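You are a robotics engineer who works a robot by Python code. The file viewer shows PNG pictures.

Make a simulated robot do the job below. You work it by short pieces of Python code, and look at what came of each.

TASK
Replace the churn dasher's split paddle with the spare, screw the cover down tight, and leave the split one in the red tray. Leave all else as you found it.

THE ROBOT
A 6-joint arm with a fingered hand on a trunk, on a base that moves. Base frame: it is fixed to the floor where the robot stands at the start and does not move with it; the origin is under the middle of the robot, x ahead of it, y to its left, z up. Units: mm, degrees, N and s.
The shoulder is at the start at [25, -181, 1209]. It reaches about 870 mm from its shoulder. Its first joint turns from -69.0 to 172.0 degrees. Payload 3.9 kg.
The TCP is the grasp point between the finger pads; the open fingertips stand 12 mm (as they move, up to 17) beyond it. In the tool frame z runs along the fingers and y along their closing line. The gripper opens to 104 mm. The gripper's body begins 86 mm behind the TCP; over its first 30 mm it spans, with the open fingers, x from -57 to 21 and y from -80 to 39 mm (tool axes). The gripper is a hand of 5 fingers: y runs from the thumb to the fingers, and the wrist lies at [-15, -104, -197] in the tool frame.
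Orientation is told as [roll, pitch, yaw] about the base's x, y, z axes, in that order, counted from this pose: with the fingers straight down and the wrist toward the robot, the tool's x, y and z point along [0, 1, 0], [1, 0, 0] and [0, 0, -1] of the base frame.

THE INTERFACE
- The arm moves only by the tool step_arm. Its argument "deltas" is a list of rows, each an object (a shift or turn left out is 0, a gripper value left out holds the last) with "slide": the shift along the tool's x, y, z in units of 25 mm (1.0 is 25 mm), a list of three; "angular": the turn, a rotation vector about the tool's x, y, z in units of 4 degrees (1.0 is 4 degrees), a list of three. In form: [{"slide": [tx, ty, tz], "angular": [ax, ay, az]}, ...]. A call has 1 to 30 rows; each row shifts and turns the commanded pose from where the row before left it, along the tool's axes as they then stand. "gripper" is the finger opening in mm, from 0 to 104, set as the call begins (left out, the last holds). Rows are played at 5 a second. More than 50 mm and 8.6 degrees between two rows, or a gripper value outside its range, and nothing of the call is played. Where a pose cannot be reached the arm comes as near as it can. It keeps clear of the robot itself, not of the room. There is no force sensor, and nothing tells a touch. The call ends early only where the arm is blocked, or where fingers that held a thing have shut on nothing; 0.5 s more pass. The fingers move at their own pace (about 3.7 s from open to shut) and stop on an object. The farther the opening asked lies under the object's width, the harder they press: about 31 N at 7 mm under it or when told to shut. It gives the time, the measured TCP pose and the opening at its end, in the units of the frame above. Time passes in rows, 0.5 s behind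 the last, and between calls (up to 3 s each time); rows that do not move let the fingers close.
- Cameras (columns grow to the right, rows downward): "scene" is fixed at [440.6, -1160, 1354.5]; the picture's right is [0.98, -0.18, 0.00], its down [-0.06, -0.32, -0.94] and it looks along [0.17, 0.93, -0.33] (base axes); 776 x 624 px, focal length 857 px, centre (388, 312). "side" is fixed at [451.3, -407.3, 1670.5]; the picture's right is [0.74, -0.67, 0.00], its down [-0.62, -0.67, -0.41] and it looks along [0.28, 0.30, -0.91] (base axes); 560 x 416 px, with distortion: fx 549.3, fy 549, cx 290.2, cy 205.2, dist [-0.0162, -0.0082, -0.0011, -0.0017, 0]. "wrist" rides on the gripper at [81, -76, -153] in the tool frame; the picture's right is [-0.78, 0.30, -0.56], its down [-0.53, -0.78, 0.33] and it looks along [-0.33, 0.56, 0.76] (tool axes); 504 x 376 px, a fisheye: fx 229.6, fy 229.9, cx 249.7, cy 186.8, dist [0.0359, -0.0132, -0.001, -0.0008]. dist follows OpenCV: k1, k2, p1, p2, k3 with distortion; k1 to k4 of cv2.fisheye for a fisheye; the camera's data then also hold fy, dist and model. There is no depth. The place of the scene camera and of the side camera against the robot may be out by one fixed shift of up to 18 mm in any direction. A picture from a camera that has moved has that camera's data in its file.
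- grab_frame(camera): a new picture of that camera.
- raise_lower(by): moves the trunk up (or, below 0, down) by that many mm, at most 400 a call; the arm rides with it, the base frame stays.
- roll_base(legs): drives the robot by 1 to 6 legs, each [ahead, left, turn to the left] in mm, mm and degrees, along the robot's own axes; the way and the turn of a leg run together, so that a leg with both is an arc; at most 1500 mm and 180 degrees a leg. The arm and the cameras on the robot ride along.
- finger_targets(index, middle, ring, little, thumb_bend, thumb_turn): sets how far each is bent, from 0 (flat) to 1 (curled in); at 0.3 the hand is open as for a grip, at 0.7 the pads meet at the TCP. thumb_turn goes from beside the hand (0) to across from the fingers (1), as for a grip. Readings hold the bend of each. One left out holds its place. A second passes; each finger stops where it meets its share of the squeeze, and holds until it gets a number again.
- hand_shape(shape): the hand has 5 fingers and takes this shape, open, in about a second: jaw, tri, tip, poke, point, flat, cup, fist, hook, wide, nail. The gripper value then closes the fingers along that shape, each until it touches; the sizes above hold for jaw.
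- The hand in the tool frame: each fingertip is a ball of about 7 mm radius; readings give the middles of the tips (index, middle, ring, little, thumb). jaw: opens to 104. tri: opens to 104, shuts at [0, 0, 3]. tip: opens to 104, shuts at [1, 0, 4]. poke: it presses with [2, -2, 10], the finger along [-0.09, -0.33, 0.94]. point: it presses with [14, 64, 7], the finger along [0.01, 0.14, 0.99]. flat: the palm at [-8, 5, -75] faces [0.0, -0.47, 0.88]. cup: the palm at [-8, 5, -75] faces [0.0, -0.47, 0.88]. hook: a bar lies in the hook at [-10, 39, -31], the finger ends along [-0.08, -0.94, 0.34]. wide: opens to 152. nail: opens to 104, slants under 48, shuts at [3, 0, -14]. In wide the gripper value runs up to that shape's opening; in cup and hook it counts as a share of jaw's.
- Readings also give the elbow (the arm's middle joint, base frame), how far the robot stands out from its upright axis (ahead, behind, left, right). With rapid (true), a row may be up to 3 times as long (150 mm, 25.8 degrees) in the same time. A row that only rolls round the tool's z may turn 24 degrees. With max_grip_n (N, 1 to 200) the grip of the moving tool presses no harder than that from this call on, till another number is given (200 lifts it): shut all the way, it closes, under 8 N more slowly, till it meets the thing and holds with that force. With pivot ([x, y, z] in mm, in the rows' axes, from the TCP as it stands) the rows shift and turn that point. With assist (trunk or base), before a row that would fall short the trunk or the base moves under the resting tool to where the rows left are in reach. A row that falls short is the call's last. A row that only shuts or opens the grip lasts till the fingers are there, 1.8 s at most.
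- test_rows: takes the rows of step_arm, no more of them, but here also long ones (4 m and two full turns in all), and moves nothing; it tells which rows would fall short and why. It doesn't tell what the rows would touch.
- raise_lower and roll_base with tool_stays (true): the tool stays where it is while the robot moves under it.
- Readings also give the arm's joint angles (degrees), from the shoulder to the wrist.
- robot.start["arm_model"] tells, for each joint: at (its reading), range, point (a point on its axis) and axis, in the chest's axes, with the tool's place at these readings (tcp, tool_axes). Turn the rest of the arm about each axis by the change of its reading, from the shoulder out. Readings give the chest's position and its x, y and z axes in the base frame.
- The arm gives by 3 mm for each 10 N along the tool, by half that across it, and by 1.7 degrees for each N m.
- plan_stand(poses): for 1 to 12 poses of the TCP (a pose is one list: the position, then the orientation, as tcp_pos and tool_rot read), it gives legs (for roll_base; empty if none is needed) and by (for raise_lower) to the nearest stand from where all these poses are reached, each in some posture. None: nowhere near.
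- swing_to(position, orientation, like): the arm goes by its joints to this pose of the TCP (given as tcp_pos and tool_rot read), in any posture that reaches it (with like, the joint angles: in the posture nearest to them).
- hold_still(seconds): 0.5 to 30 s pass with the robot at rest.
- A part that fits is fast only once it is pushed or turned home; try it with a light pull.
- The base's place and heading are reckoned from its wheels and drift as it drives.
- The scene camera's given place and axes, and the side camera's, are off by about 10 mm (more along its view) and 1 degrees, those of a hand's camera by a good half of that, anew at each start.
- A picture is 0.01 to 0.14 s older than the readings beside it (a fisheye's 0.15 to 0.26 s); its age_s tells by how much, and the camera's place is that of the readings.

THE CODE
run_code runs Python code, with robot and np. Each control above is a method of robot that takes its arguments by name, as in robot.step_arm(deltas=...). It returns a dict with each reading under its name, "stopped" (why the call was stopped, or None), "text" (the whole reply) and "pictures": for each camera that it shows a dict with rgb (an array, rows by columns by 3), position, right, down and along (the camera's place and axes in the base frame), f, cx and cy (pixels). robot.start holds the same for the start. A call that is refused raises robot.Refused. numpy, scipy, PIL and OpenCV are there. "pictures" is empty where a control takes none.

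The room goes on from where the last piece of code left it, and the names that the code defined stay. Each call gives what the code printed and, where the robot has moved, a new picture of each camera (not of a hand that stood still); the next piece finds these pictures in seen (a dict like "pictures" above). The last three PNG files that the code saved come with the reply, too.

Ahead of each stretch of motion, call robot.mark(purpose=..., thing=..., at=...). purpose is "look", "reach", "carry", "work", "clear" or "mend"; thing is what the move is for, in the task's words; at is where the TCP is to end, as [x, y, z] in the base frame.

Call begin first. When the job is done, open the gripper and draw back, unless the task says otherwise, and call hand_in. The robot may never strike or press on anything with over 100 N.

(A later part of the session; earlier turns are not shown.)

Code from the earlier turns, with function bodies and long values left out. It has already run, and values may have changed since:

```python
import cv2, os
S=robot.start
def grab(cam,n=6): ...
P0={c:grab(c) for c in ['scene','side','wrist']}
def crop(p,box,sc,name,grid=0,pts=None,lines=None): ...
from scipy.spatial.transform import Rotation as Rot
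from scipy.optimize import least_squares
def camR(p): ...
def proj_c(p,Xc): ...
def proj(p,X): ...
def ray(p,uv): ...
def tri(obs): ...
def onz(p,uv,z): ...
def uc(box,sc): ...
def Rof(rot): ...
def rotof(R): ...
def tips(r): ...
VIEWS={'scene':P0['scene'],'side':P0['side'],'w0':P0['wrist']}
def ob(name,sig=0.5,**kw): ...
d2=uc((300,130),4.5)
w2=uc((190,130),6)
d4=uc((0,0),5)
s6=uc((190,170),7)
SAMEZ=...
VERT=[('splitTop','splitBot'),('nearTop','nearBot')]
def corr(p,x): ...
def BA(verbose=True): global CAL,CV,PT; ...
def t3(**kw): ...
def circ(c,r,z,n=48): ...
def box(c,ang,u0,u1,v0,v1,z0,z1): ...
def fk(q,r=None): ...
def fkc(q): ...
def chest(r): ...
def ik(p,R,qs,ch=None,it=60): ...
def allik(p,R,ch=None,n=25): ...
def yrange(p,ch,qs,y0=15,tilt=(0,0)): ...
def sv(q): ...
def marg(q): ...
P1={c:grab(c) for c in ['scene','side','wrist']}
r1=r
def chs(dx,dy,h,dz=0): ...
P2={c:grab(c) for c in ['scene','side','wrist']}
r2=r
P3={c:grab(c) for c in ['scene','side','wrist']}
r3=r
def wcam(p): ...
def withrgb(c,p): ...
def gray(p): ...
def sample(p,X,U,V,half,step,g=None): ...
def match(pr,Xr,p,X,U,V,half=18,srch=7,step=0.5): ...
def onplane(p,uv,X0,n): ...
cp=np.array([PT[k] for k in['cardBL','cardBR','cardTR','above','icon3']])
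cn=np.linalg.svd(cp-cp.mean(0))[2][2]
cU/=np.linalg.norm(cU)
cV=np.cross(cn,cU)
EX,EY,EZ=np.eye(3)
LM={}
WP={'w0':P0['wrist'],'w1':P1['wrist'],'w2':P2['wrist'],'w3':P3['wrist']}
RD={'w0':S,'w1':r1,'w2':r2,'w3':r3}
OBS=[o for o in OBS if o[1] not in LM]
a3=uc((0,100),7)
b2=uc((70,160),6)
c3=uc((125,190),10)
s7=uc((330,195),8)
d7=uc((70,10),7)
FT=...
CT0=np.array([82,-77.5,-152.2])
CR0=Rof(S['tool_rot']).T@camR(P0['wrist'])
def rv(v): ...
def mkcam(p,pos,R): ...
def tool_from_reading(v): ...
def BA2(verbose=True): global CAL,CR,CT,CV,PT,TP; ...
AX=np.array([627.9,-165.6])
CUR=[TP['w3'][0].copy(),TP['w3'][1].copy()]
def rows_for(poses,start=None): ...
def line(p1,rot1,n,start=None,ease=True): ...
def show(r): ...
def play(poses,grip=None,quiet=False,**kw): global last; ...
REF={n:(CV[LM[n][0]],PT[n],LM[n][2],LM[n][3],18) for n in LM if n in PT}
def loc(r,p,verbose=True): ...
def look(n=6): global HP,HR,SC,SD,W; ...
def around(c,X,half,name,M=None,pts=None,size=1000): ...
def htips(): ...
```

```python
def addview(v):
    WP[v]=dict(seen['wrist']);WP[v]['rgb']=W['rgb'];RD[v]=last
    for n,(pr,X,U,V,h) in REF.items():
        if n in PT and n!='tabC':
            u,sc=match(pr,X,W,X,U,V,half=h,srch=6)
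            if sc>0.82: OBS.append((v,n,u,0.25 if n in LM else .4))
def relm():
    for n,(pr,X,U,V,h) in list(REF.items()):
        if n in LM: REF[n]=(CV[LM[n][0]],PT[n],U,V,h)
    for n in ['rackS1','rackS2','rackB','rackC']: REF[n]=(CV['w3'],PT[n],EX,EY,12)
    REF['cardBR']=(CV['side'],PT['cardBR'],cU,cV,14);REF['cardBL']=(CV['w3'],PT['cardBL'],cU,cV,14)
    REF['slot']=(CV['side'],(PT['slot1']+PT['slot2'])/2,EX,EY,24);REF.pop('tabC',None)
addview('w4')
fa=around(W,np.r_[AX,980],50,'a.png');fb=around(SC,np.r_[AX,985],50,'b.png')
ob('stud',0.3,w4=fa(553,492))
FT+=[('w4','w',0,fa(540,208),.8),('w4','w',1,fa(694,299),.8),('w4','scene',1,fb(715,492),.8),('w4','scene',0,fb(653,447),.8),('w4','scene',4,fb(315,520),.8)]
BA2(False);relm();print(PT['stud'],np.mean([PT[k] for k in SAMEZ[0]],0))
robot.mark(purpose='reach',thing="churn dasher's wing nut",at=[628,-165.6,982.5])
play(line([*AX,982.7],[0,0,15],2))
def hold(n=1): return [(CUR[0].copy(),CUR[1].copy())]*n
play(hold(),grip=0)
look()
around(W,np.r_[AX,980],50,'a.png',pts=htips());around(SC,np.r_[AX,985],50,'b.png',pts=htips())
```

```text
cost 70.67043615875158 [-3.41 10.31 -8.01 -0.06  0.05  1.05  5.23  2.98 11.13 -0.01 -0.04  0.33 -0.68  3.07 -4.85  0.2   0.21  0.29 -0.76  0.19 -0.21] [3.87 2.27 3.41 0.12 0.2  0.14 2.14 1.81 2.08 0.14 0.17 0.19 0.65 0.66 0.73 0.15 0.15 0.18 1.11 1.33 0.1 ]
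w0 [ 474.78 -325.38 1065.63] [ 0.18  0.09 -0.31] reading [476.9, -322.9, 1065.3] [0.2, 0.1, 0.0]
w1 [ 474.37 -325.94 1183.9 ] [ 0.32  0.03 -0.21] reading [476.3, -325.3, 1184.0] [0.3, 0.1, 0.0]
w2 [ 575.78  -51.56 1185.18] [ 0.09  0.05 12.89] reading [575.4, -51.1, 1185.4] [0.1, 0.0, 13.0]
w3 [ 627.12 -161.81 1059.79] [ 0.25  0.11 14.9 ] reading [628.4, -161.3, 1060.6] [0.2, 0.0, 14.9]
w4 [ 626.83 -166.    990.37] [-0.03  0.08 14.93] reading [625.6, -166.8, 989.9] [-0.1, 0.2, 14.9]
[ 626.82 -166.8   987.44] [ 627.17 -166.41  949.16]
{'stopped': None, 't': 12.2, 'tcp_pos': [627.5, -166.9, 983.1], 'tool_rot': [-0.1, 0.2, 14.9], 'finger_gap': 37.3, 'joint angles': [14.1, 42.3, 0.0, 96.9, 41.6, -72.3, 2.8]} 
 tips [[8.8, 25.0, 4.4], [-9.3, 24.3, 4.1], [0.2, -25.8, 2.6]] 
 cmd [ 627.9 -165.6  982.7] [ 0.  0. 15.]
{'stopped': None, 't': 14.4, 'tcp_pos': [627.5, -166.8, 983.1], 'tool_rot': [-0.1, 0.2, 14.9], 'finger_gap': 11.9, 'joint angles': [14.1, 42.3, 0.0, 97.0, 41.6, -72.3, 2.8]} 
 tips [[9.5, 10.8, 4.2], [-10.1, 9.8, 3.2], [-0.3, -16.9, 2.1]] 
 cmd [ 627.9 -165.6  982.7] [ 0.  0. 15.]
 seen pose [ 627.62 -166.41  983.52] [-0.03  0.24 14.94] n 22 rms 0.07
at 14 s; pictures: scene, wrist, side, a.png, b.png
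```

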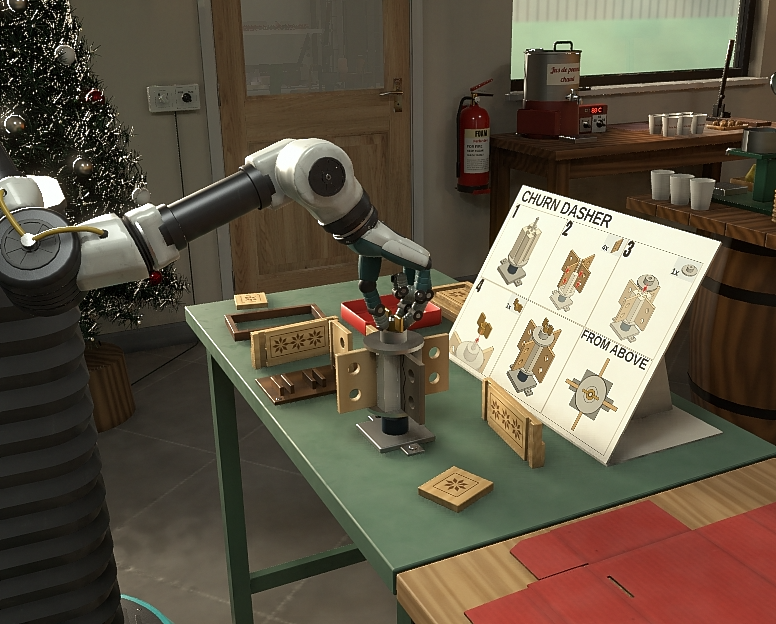

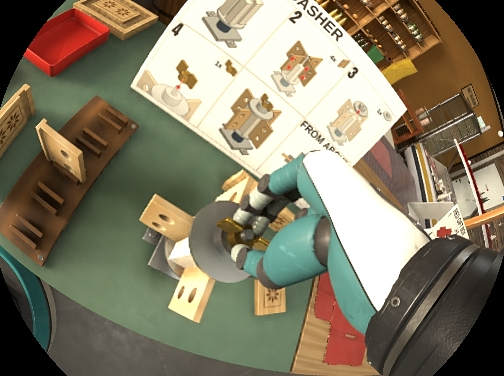

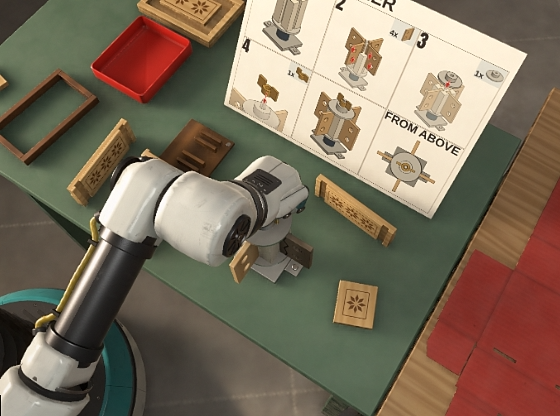

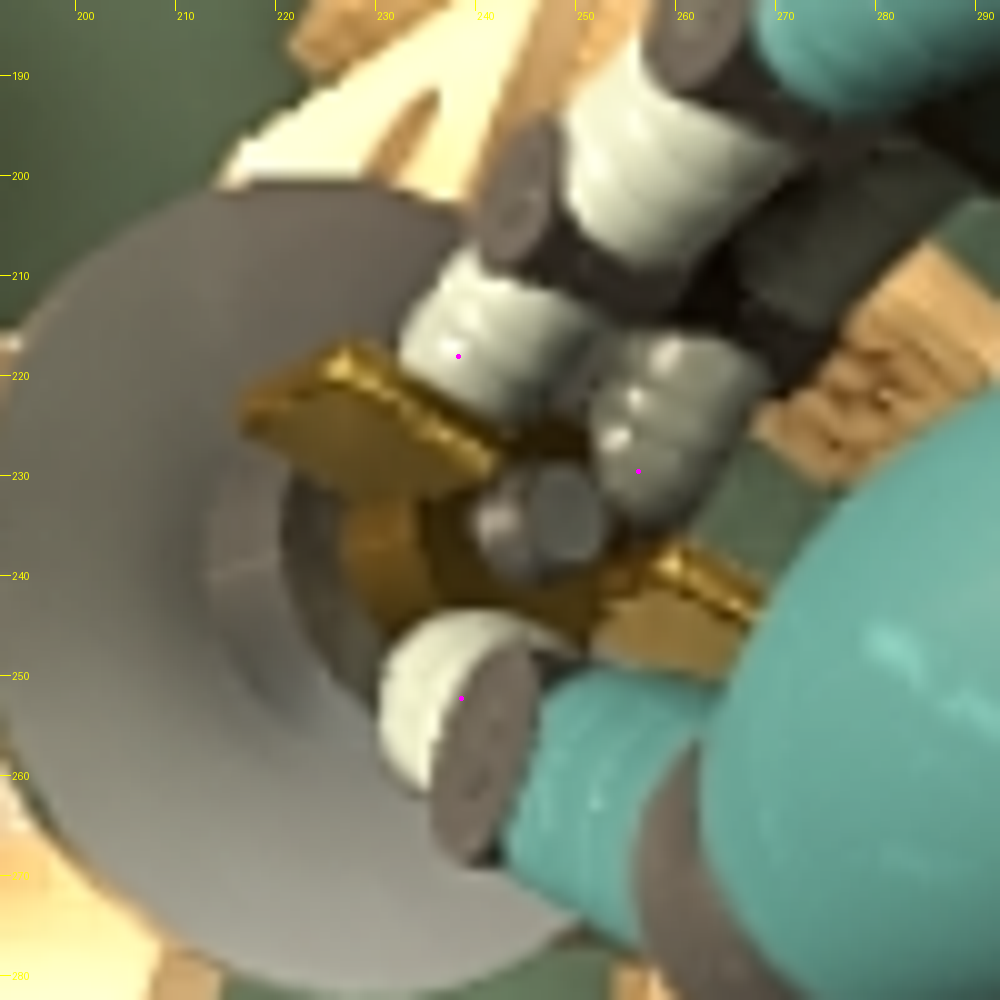

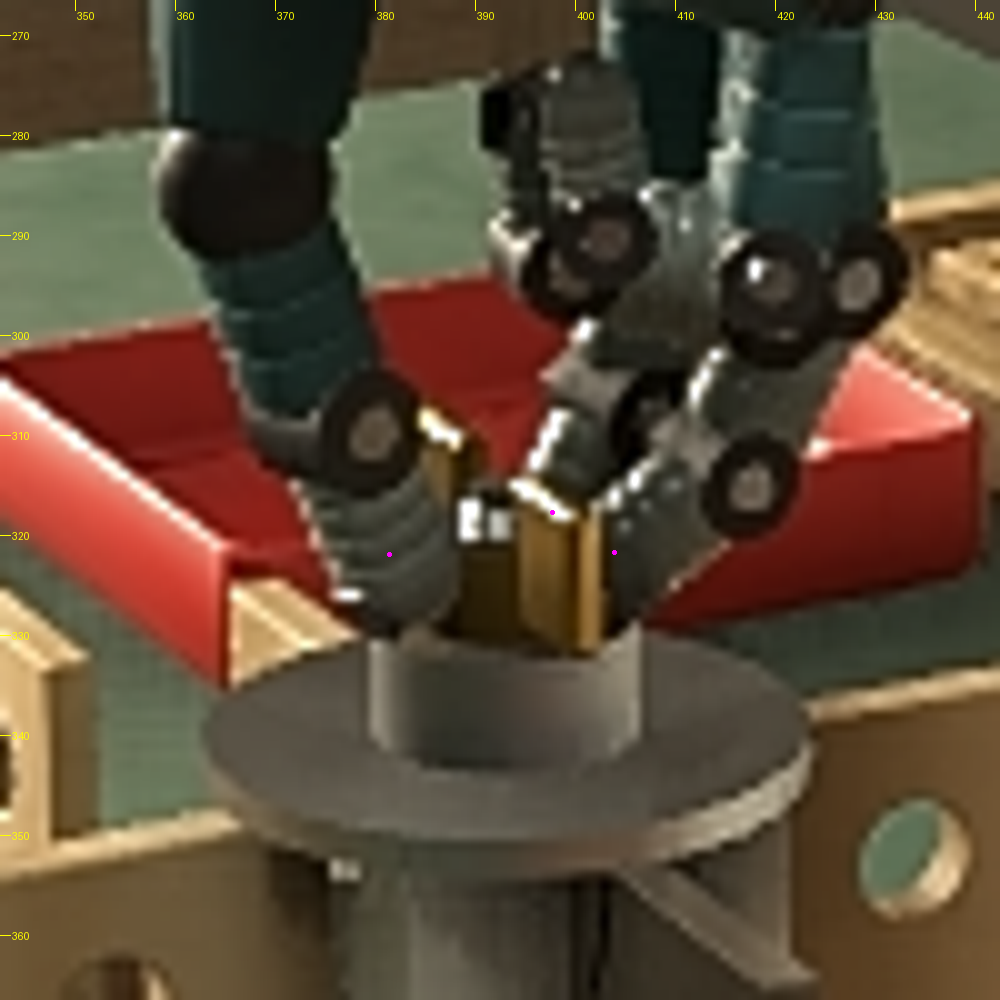

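```python
AX=np.array([627.1,-166.5]);CUR[0]=np.array([627.4,-166.3,983.2])
def turn(y0,y1,z1,n,xy=None):
    s_=np.arange(1,n+1)/n;s_=s_-0.4*np.sin(2*np.pi*s_)/(2*np.pi);p0=CUR[0].copy();p1=np.r_[AX if xy is None else xy,z1]
    return [(p0+(p1-p0)*a,Rof([0,0,y0+(y1-y0)*a])) for a in s_]
ps=turn(15,90,983.8,9)
tt=robot.test_rows(deltas=rows_for(ps+[(np.r_[AX,984],Rof([0,0,y])) for y in range(80,-101,-10)]));print(tt['text'])
```

```text
every row is in reach
fingertips at the last pose, as now bent (base frame): [[634.0, -180.0, 980.0], [616.0, -176.0, 981.0], [604.0, -155.0, 1044.0], [593.0, -153.0, 1050.0], [629.0, -151.0, 981.0]]
at 14 s; pictures: scene, wrist, side
```

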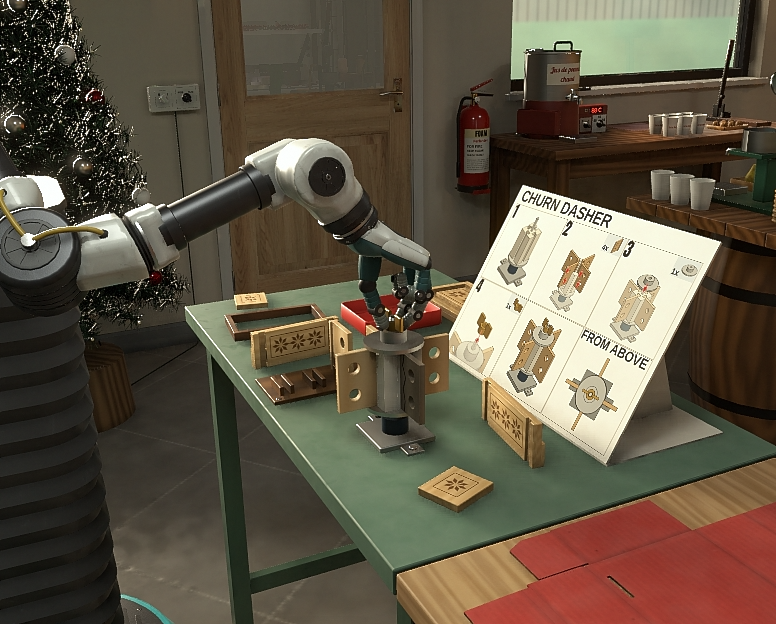

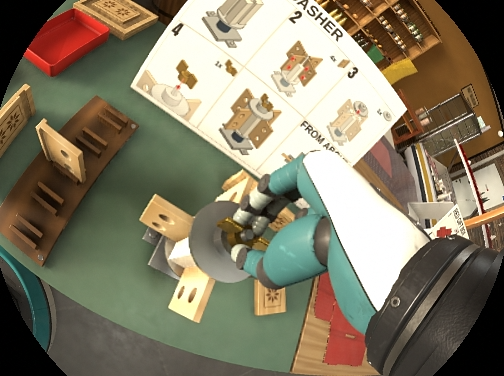

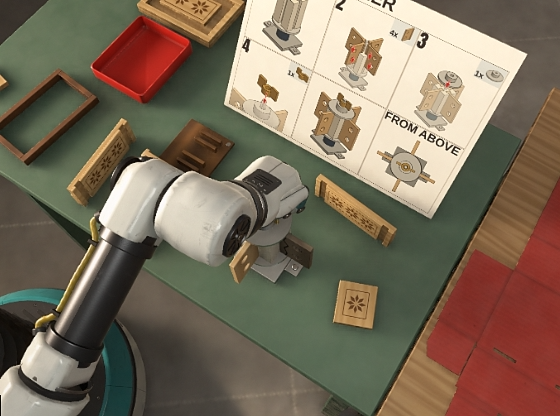

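```python
def prof(total,step,ramp=(0.45,0.8)):
    k=2*sum(ramp);n=max(0,int(np.ceil(abs(total)/step-k)));v=np.r_[ramp,np.ones(n),ramp[::-1]];return np.cumsum(v)/v.sum()
def turn(y1,z1,step=8.5,xy=None,start=None):
    p0,R=start or CUR;y0=rotof(R)[2];p1=np.r_[AX if xy is None else xy,z1]
    return [(p0+(p1-p0)*a,Rof([0,0,y0+(y1-y0)*a])) for a in prof(y1-y0,step)]
def nutM(z,ang,c=None):
    c=AX if c is None else c
    return [circ(c,10,z),circ(c,10,z+12)]+box(c,ang+90,7,24.2,-2,2,z+3,z+21)+box(c,ang+90,-24.2,-7,-2,2,z+3,z+21)
robot.mark(purpose='work',thing="wing nut (unscrew)",at=[627,-166.5,984])
play(turn(88,983.8))
look()
M=nutM(969.3,88)
around(W,np.r_[AX,980],50,'a.png',M=M,pts=htips());around(SC,np.r_[AX,985],40,'b.png',M=M,pts=htips())
```

```text
{'stopped': None, 't': 17.1, 'tcp_pos': [628.4, -166.0, 982.8], 'tool_rot': [-0.5, 0.1, 88.4], 'finger_gap': 9.8, 'joint angles': [45.5, 36.7, 0.0, 55.1, 63.9, -105.3, -85.9]} 
 tips [[7.8, 12.9, 3.3], [-10.7, 5.0, 1.3], [-3.2, -14.4, 1.5]] 
 cmd [ 627.1 -166.5  983.8] [ 0.  0. 88.]
 seen pose [ 629.27 -165.78  982.86] [-0.34  0.12 88.23] n 8 rms 0.21
at 17 s; pictures: scene, wrist, side, a.png, b.png
```

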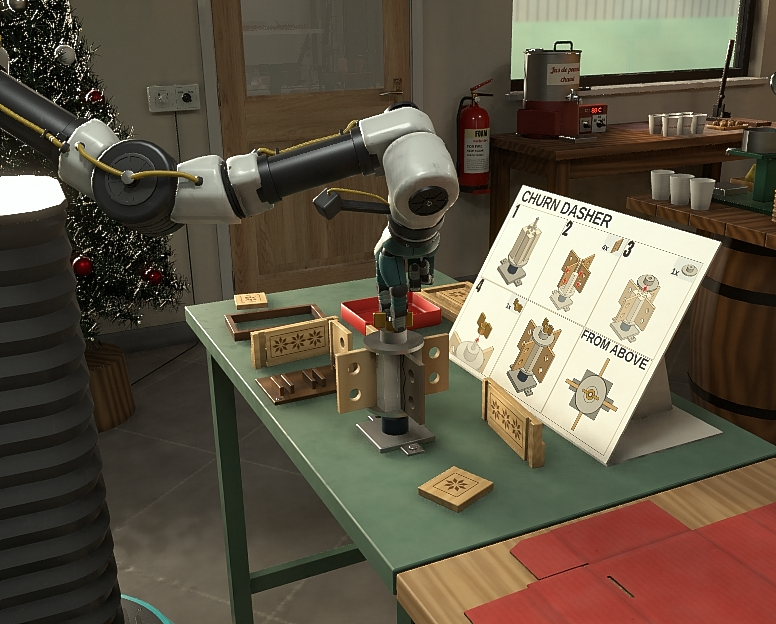

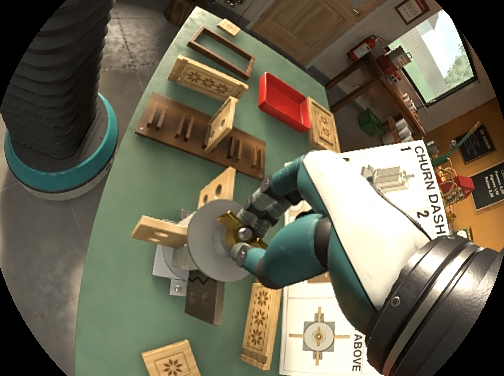

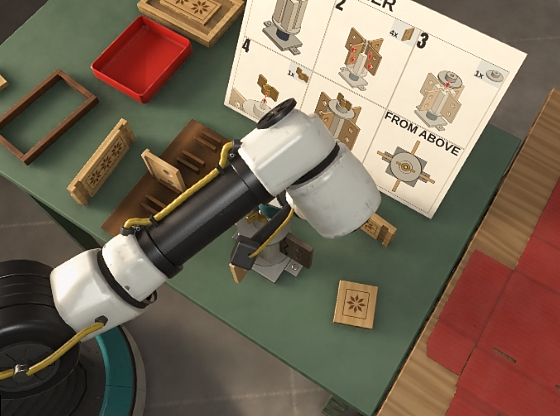

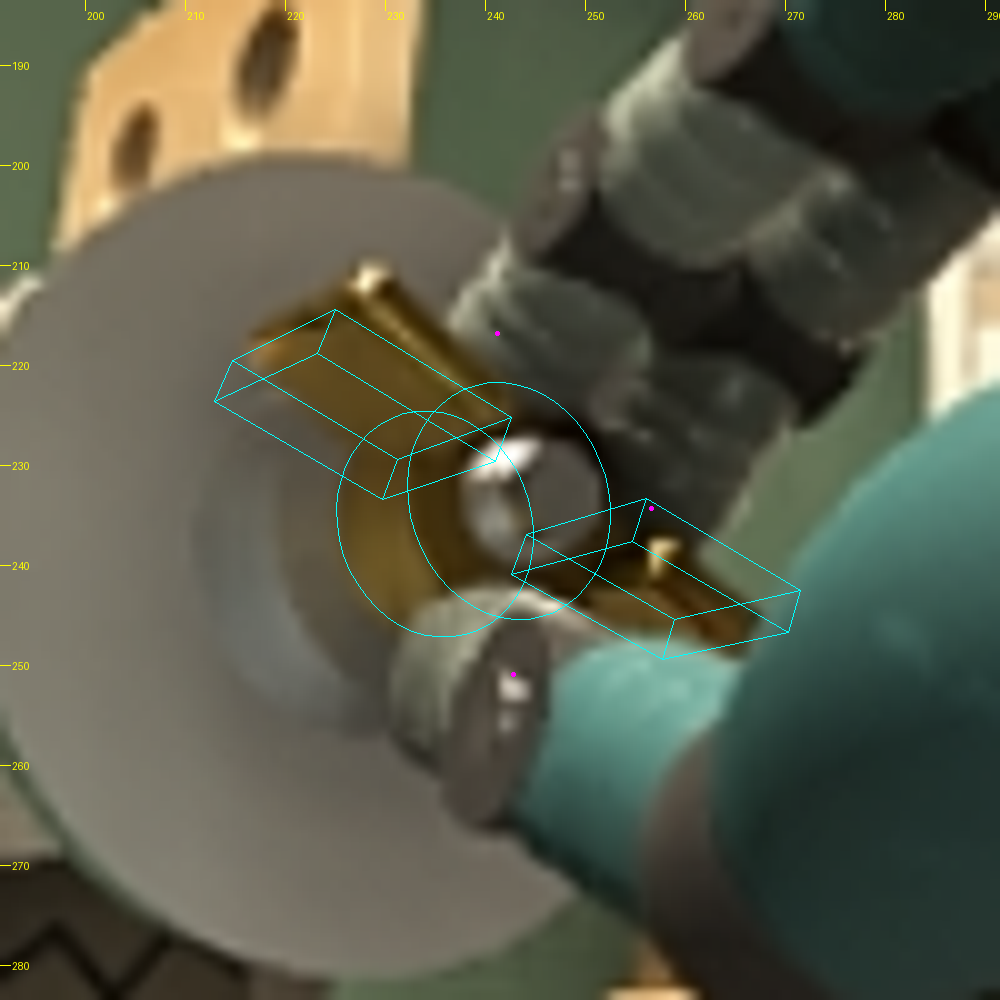

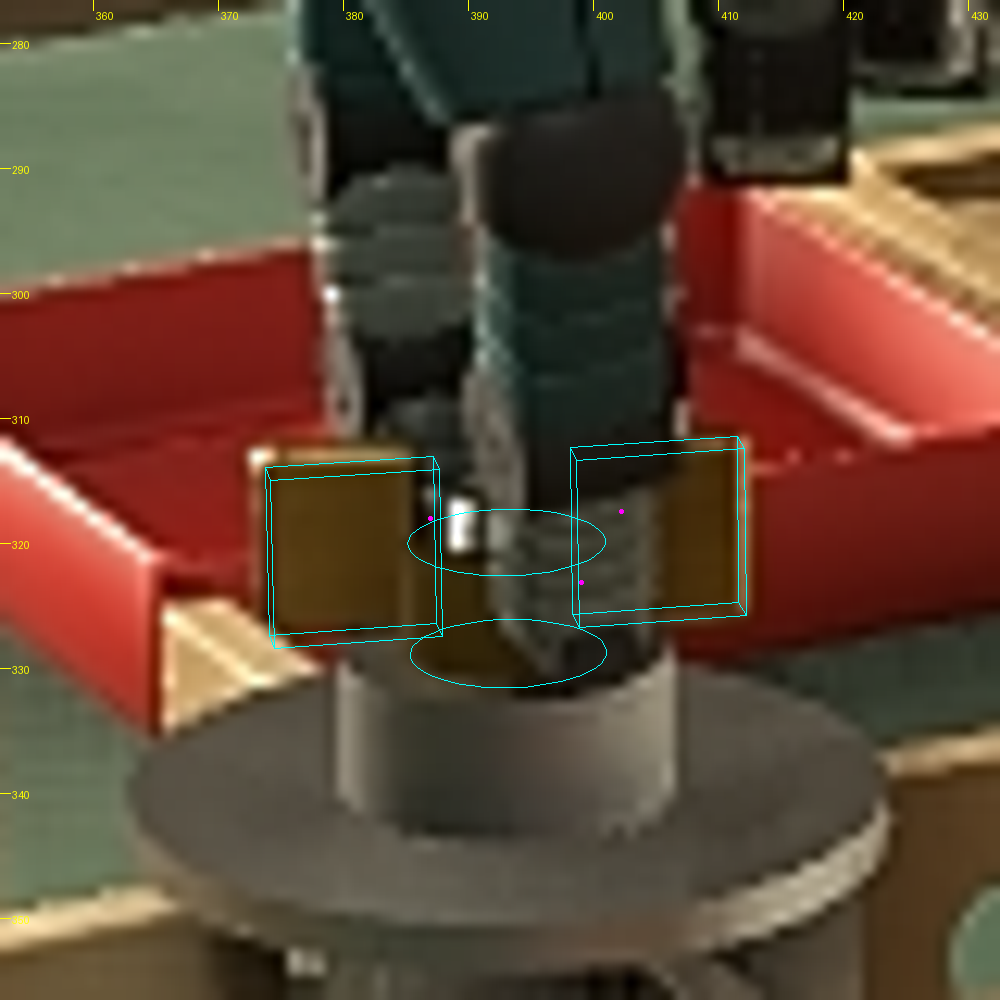

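```python
addview('w5')
fa=around(W,np.r_[AX,980],50,'a.png');ob('stud',0.4,w5=fa(555,487))
robot.mark(purpose='work',thing="wing nut (unscrew)",at=[627,-166.5,984])
play(hold(),grip=62)
play(turn(-98,CUR[0][2],step=18,xy=CUR[0][:2]))
look()
M=nutM(969.8,76)
fa=around(W,np.r_[AX,980],50,'a.png',M=M,pts=htips());fb=around(SC,np.r_[AX,985],40,'b.png',M=M,pts=htips());fc=around(SD,np.r_[AX,985],40,'c.png',M=M,pts=htips())
```

```text
{'stopped': None, 't': 19.2, 'tcp_pos': [627.1, -167.8, 983.2], 'tool_rot': [-0.1, 0.4, 88.1], 'finger_gap': 60.4, 'joint angles': [45.0, 36.8, 0.0, 55.8, 64.0, -105.4, -85.3]} 
 tips [[9.2, 38.6, 3.8], [-8.9, 37.8, 4.3], [0.0, -40.6, 1.9]] 
 cmd [ 627.1 -166.5  983.8] [ 0.  0. 88.]
{'stopped': None, 't': 22.6, 'tcp_pos': [627.9, -168.0, 983.9], 'tool_rot': [0.2, -0.3, -97.8], 'finger_gap': 60.4, 'joint angles': [39.3, 13.0, 0.0, 64.0, -28.4, -109.7, 93.5]} 
 tips [[9.2, 38.6, 3.8], [-8.9, 37.8, 4.3], [0.0, -40.6, 1.9]] 
 cmd [ 627.1 -166.5  983.8] [  0.   0. -98.]
 seen pose [ 628.25 -166.97  983.91] [  0.24  -0.27 -97.75] n 4 rms 0.34
at 23 s; pictures: scene, wrist, side, a.png, b.png, c.png
```

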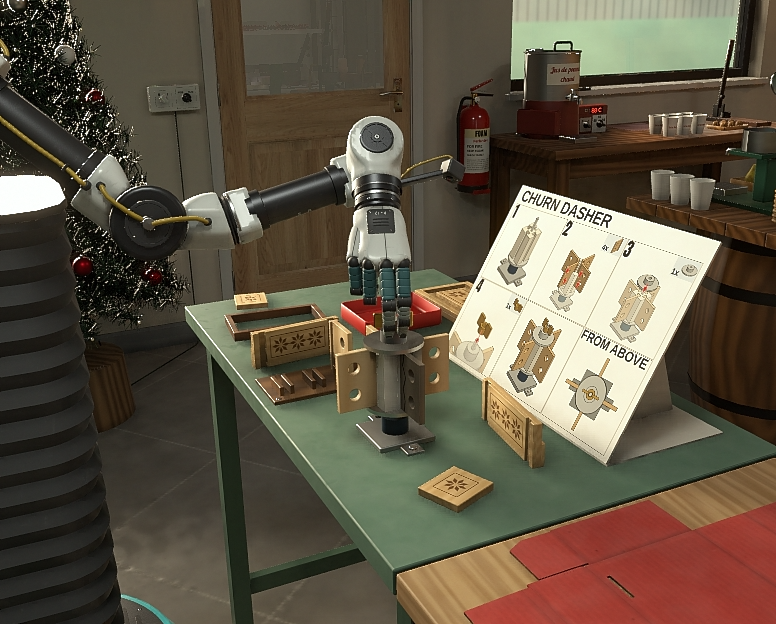

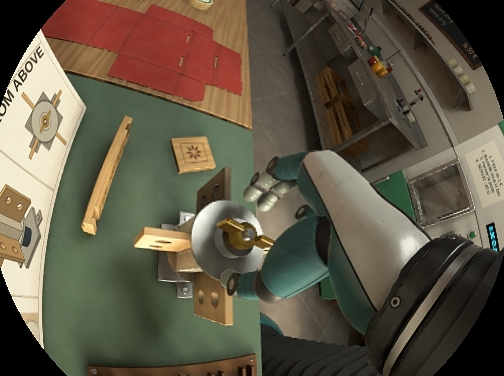

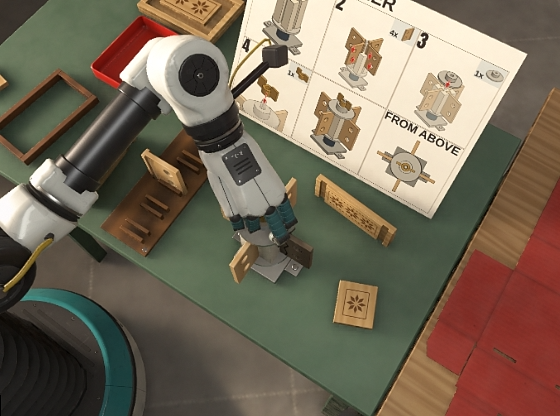

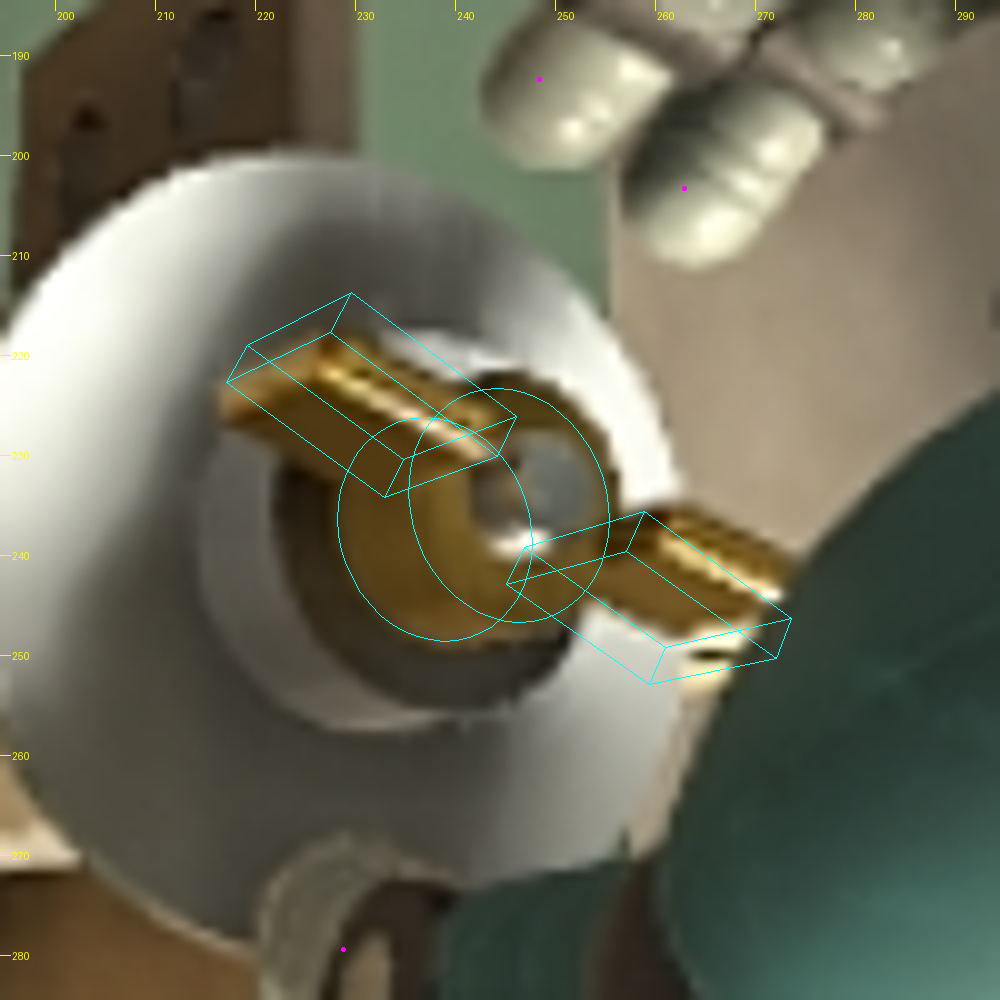

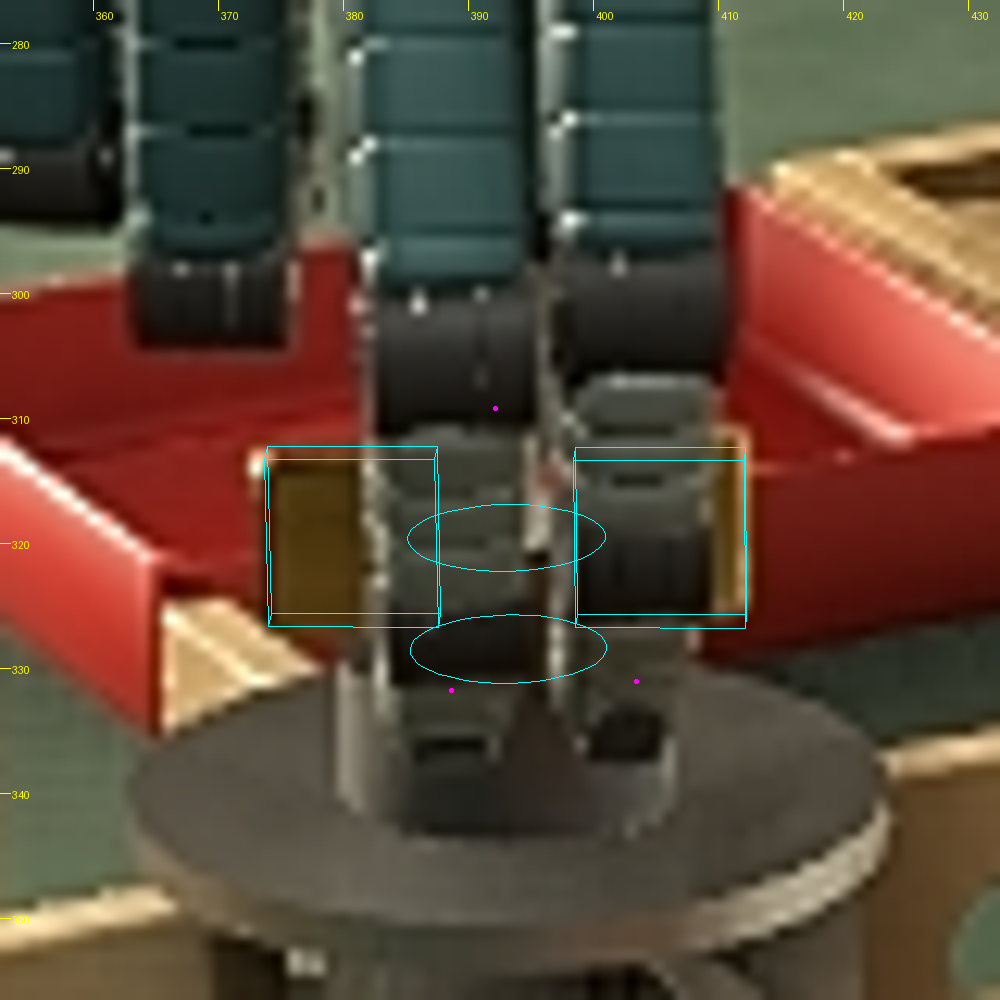

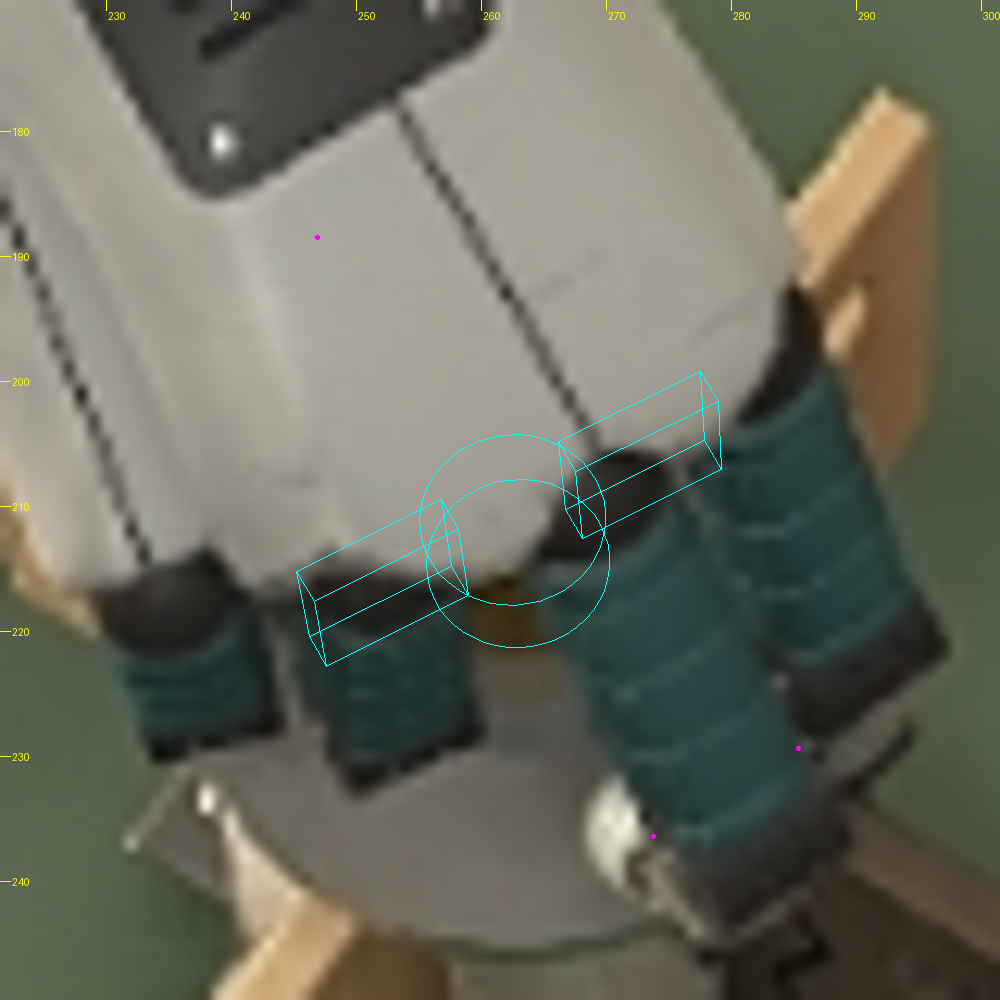

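```python
addview('w6');ob('stud',0.4,w6=fa(553,481))
SN={0:withrgb(CV['scene'],P1['scene']),1:SC};WN={1:W}
play(hold(),grip=0)
play(turn(88,985.8))
look()
M=nutM(971,84)
fa=around(W,np.r_[AX,980],50,'a.png',M=M,pts=htips());fb=around(SC,np.r_[AX,985],40,'b.png',M=M,pts=htips())
```

```text
{'stopped': None, 't': 25.5, 'tcp_pos': [627.8, -166.4, 982.7], 'tool_rot': [0.2, -0.4, -97.8], 'finger_gap': 12.1, 'joint angles': [39.2, 13.0, 0.0, 64.1, -28.5, -109.6, 93.6]} 
 tips [[8.7, 10.8, 3.6], [-7.8, 12.8, 3.3], [0.8, -14.6, 3.3]] 
 cmd [ 627.1 -166.5  983.8] [  0.   0. -98.]
{'stopped': None, 't': 30.9, 'tcp_pos': [630.7, -162.8, 984.2], 'tool_rot': [-0.9, -0.6, 88.3], 'finger_gap': 4.4, 'joint angles': [45.2, 36.8, 0.0, 55.5, 64.9, -104.8, -85.8]} 
 tips [[6.3, 8.8, 4.3], [-10.4, -3.2, -3.5], [18.7, 5.4, -4.1]] 
 cmd [ 627.1 -166.5  985.8] [ 0.  0. 88.]
 seen pose [ 630.83 -161.9   984.02] [-0.42 -0.54 88.33] n 9 rms 0.38
at 31 s; pictures: scene, wrist, side, a.png, b.png
```

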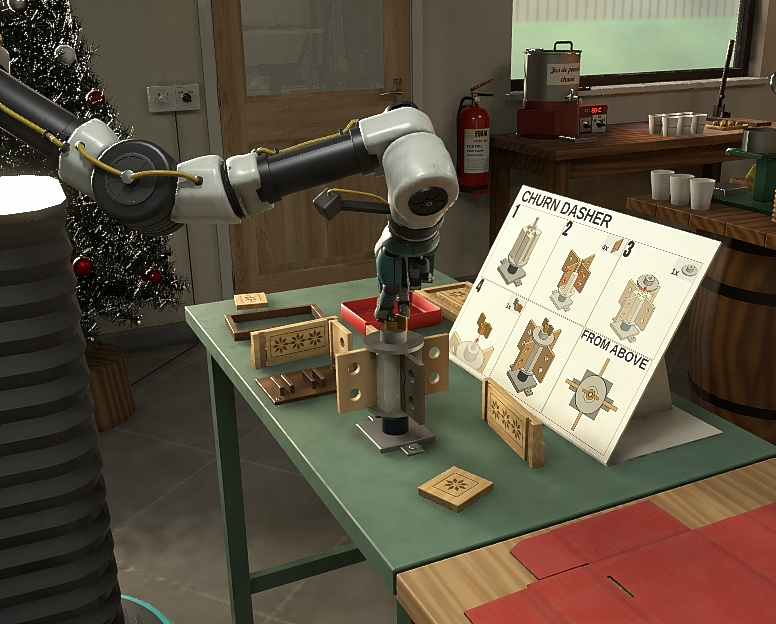

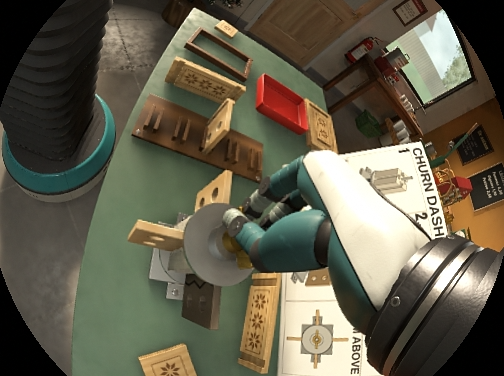

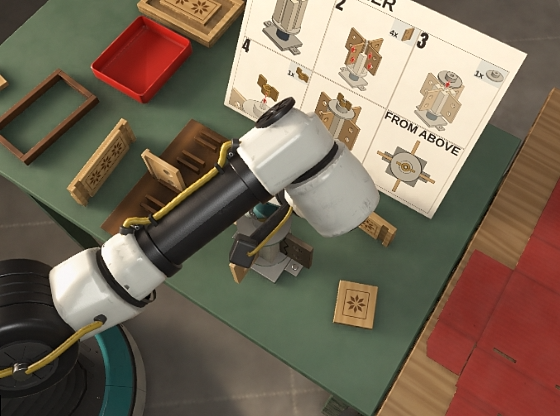

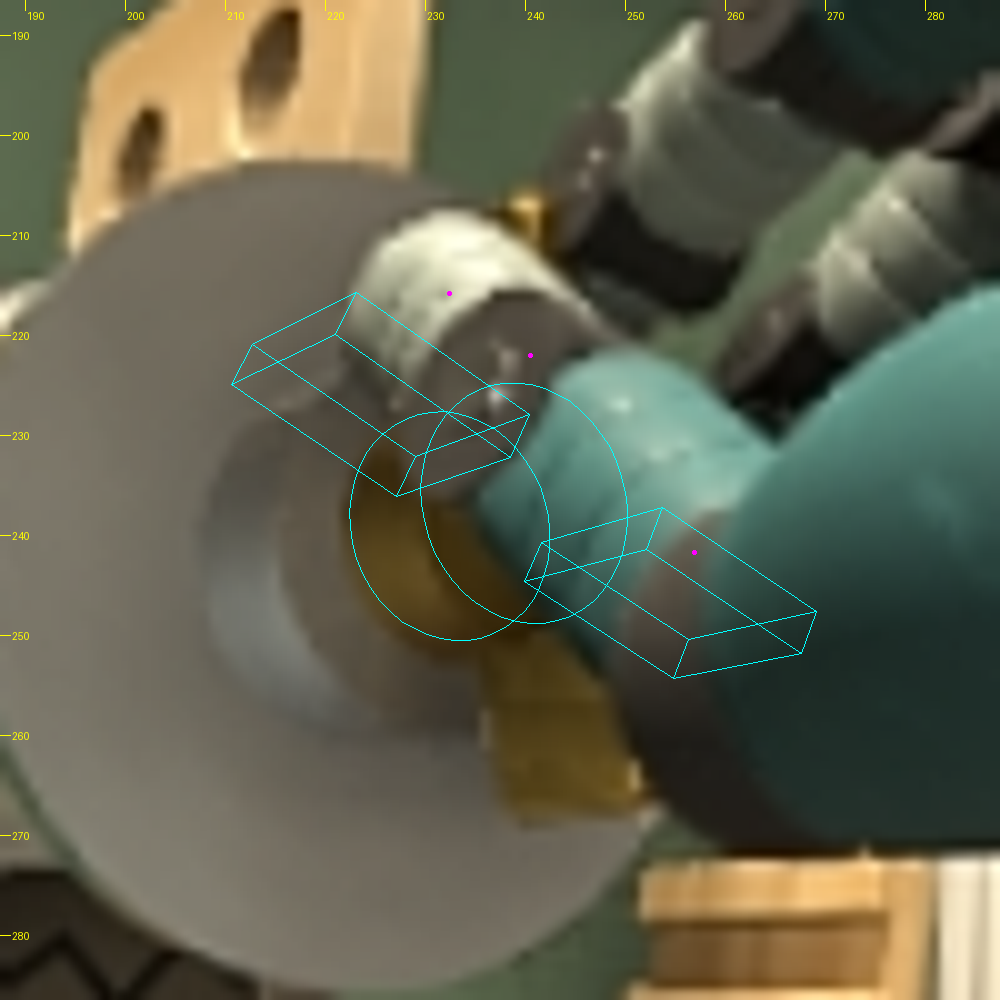

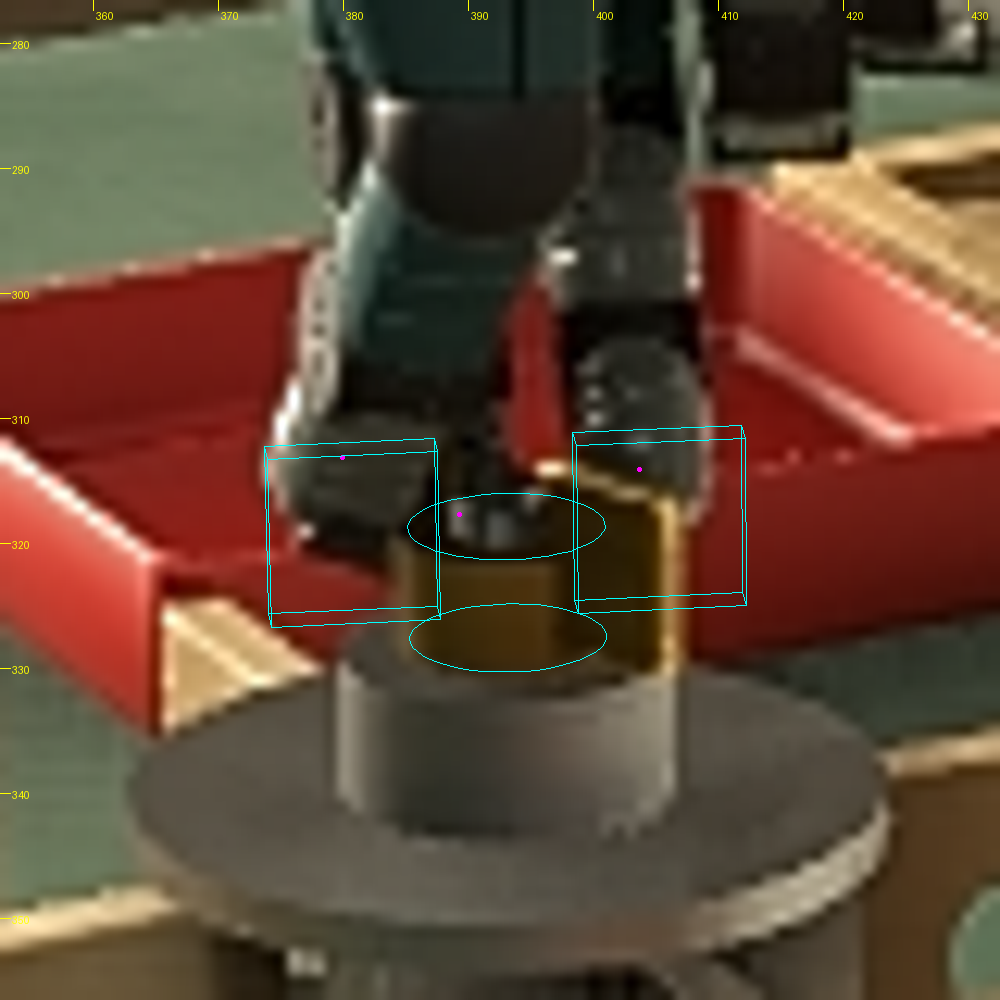

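```python
play(hold(),grip=72)
look()
M=nutM(970.7,30)
fa=around(W,np.r_[AX,980],50,'a.png',M=M,pts=htips());fb=around(SC,np.r_[AX,985],40,'b.png',M=M,pts=htips())
SN[2]=SC;WN[2]=W
```

```text
{'stopped': None, 't': 33.1, 'tcp_pos': [627.2, -167.0, 985.6], 'tool_rot': [-0.2, 0.0, 88.2], 'finger_gap': 70.9, 'joint angles': [45.3, 37.0, 0.0, 55.7, 64.4, -105.7, -85.1]} 
 tips [[7.6, 42.5, 3.7], [-9.4, 43.3, 3.9], [-0.1, -44.3, 2.8]] 
 cmd [ 627.1 -166.5  985.8] [ 0.  0. 88.]
 seen pose [ 627.56 -166.48  985.47] [-0.09  0.1  88.08] n 7 rms 0.09
at 33 s; pictures: scene, wrist, side, a.png, b.png
```

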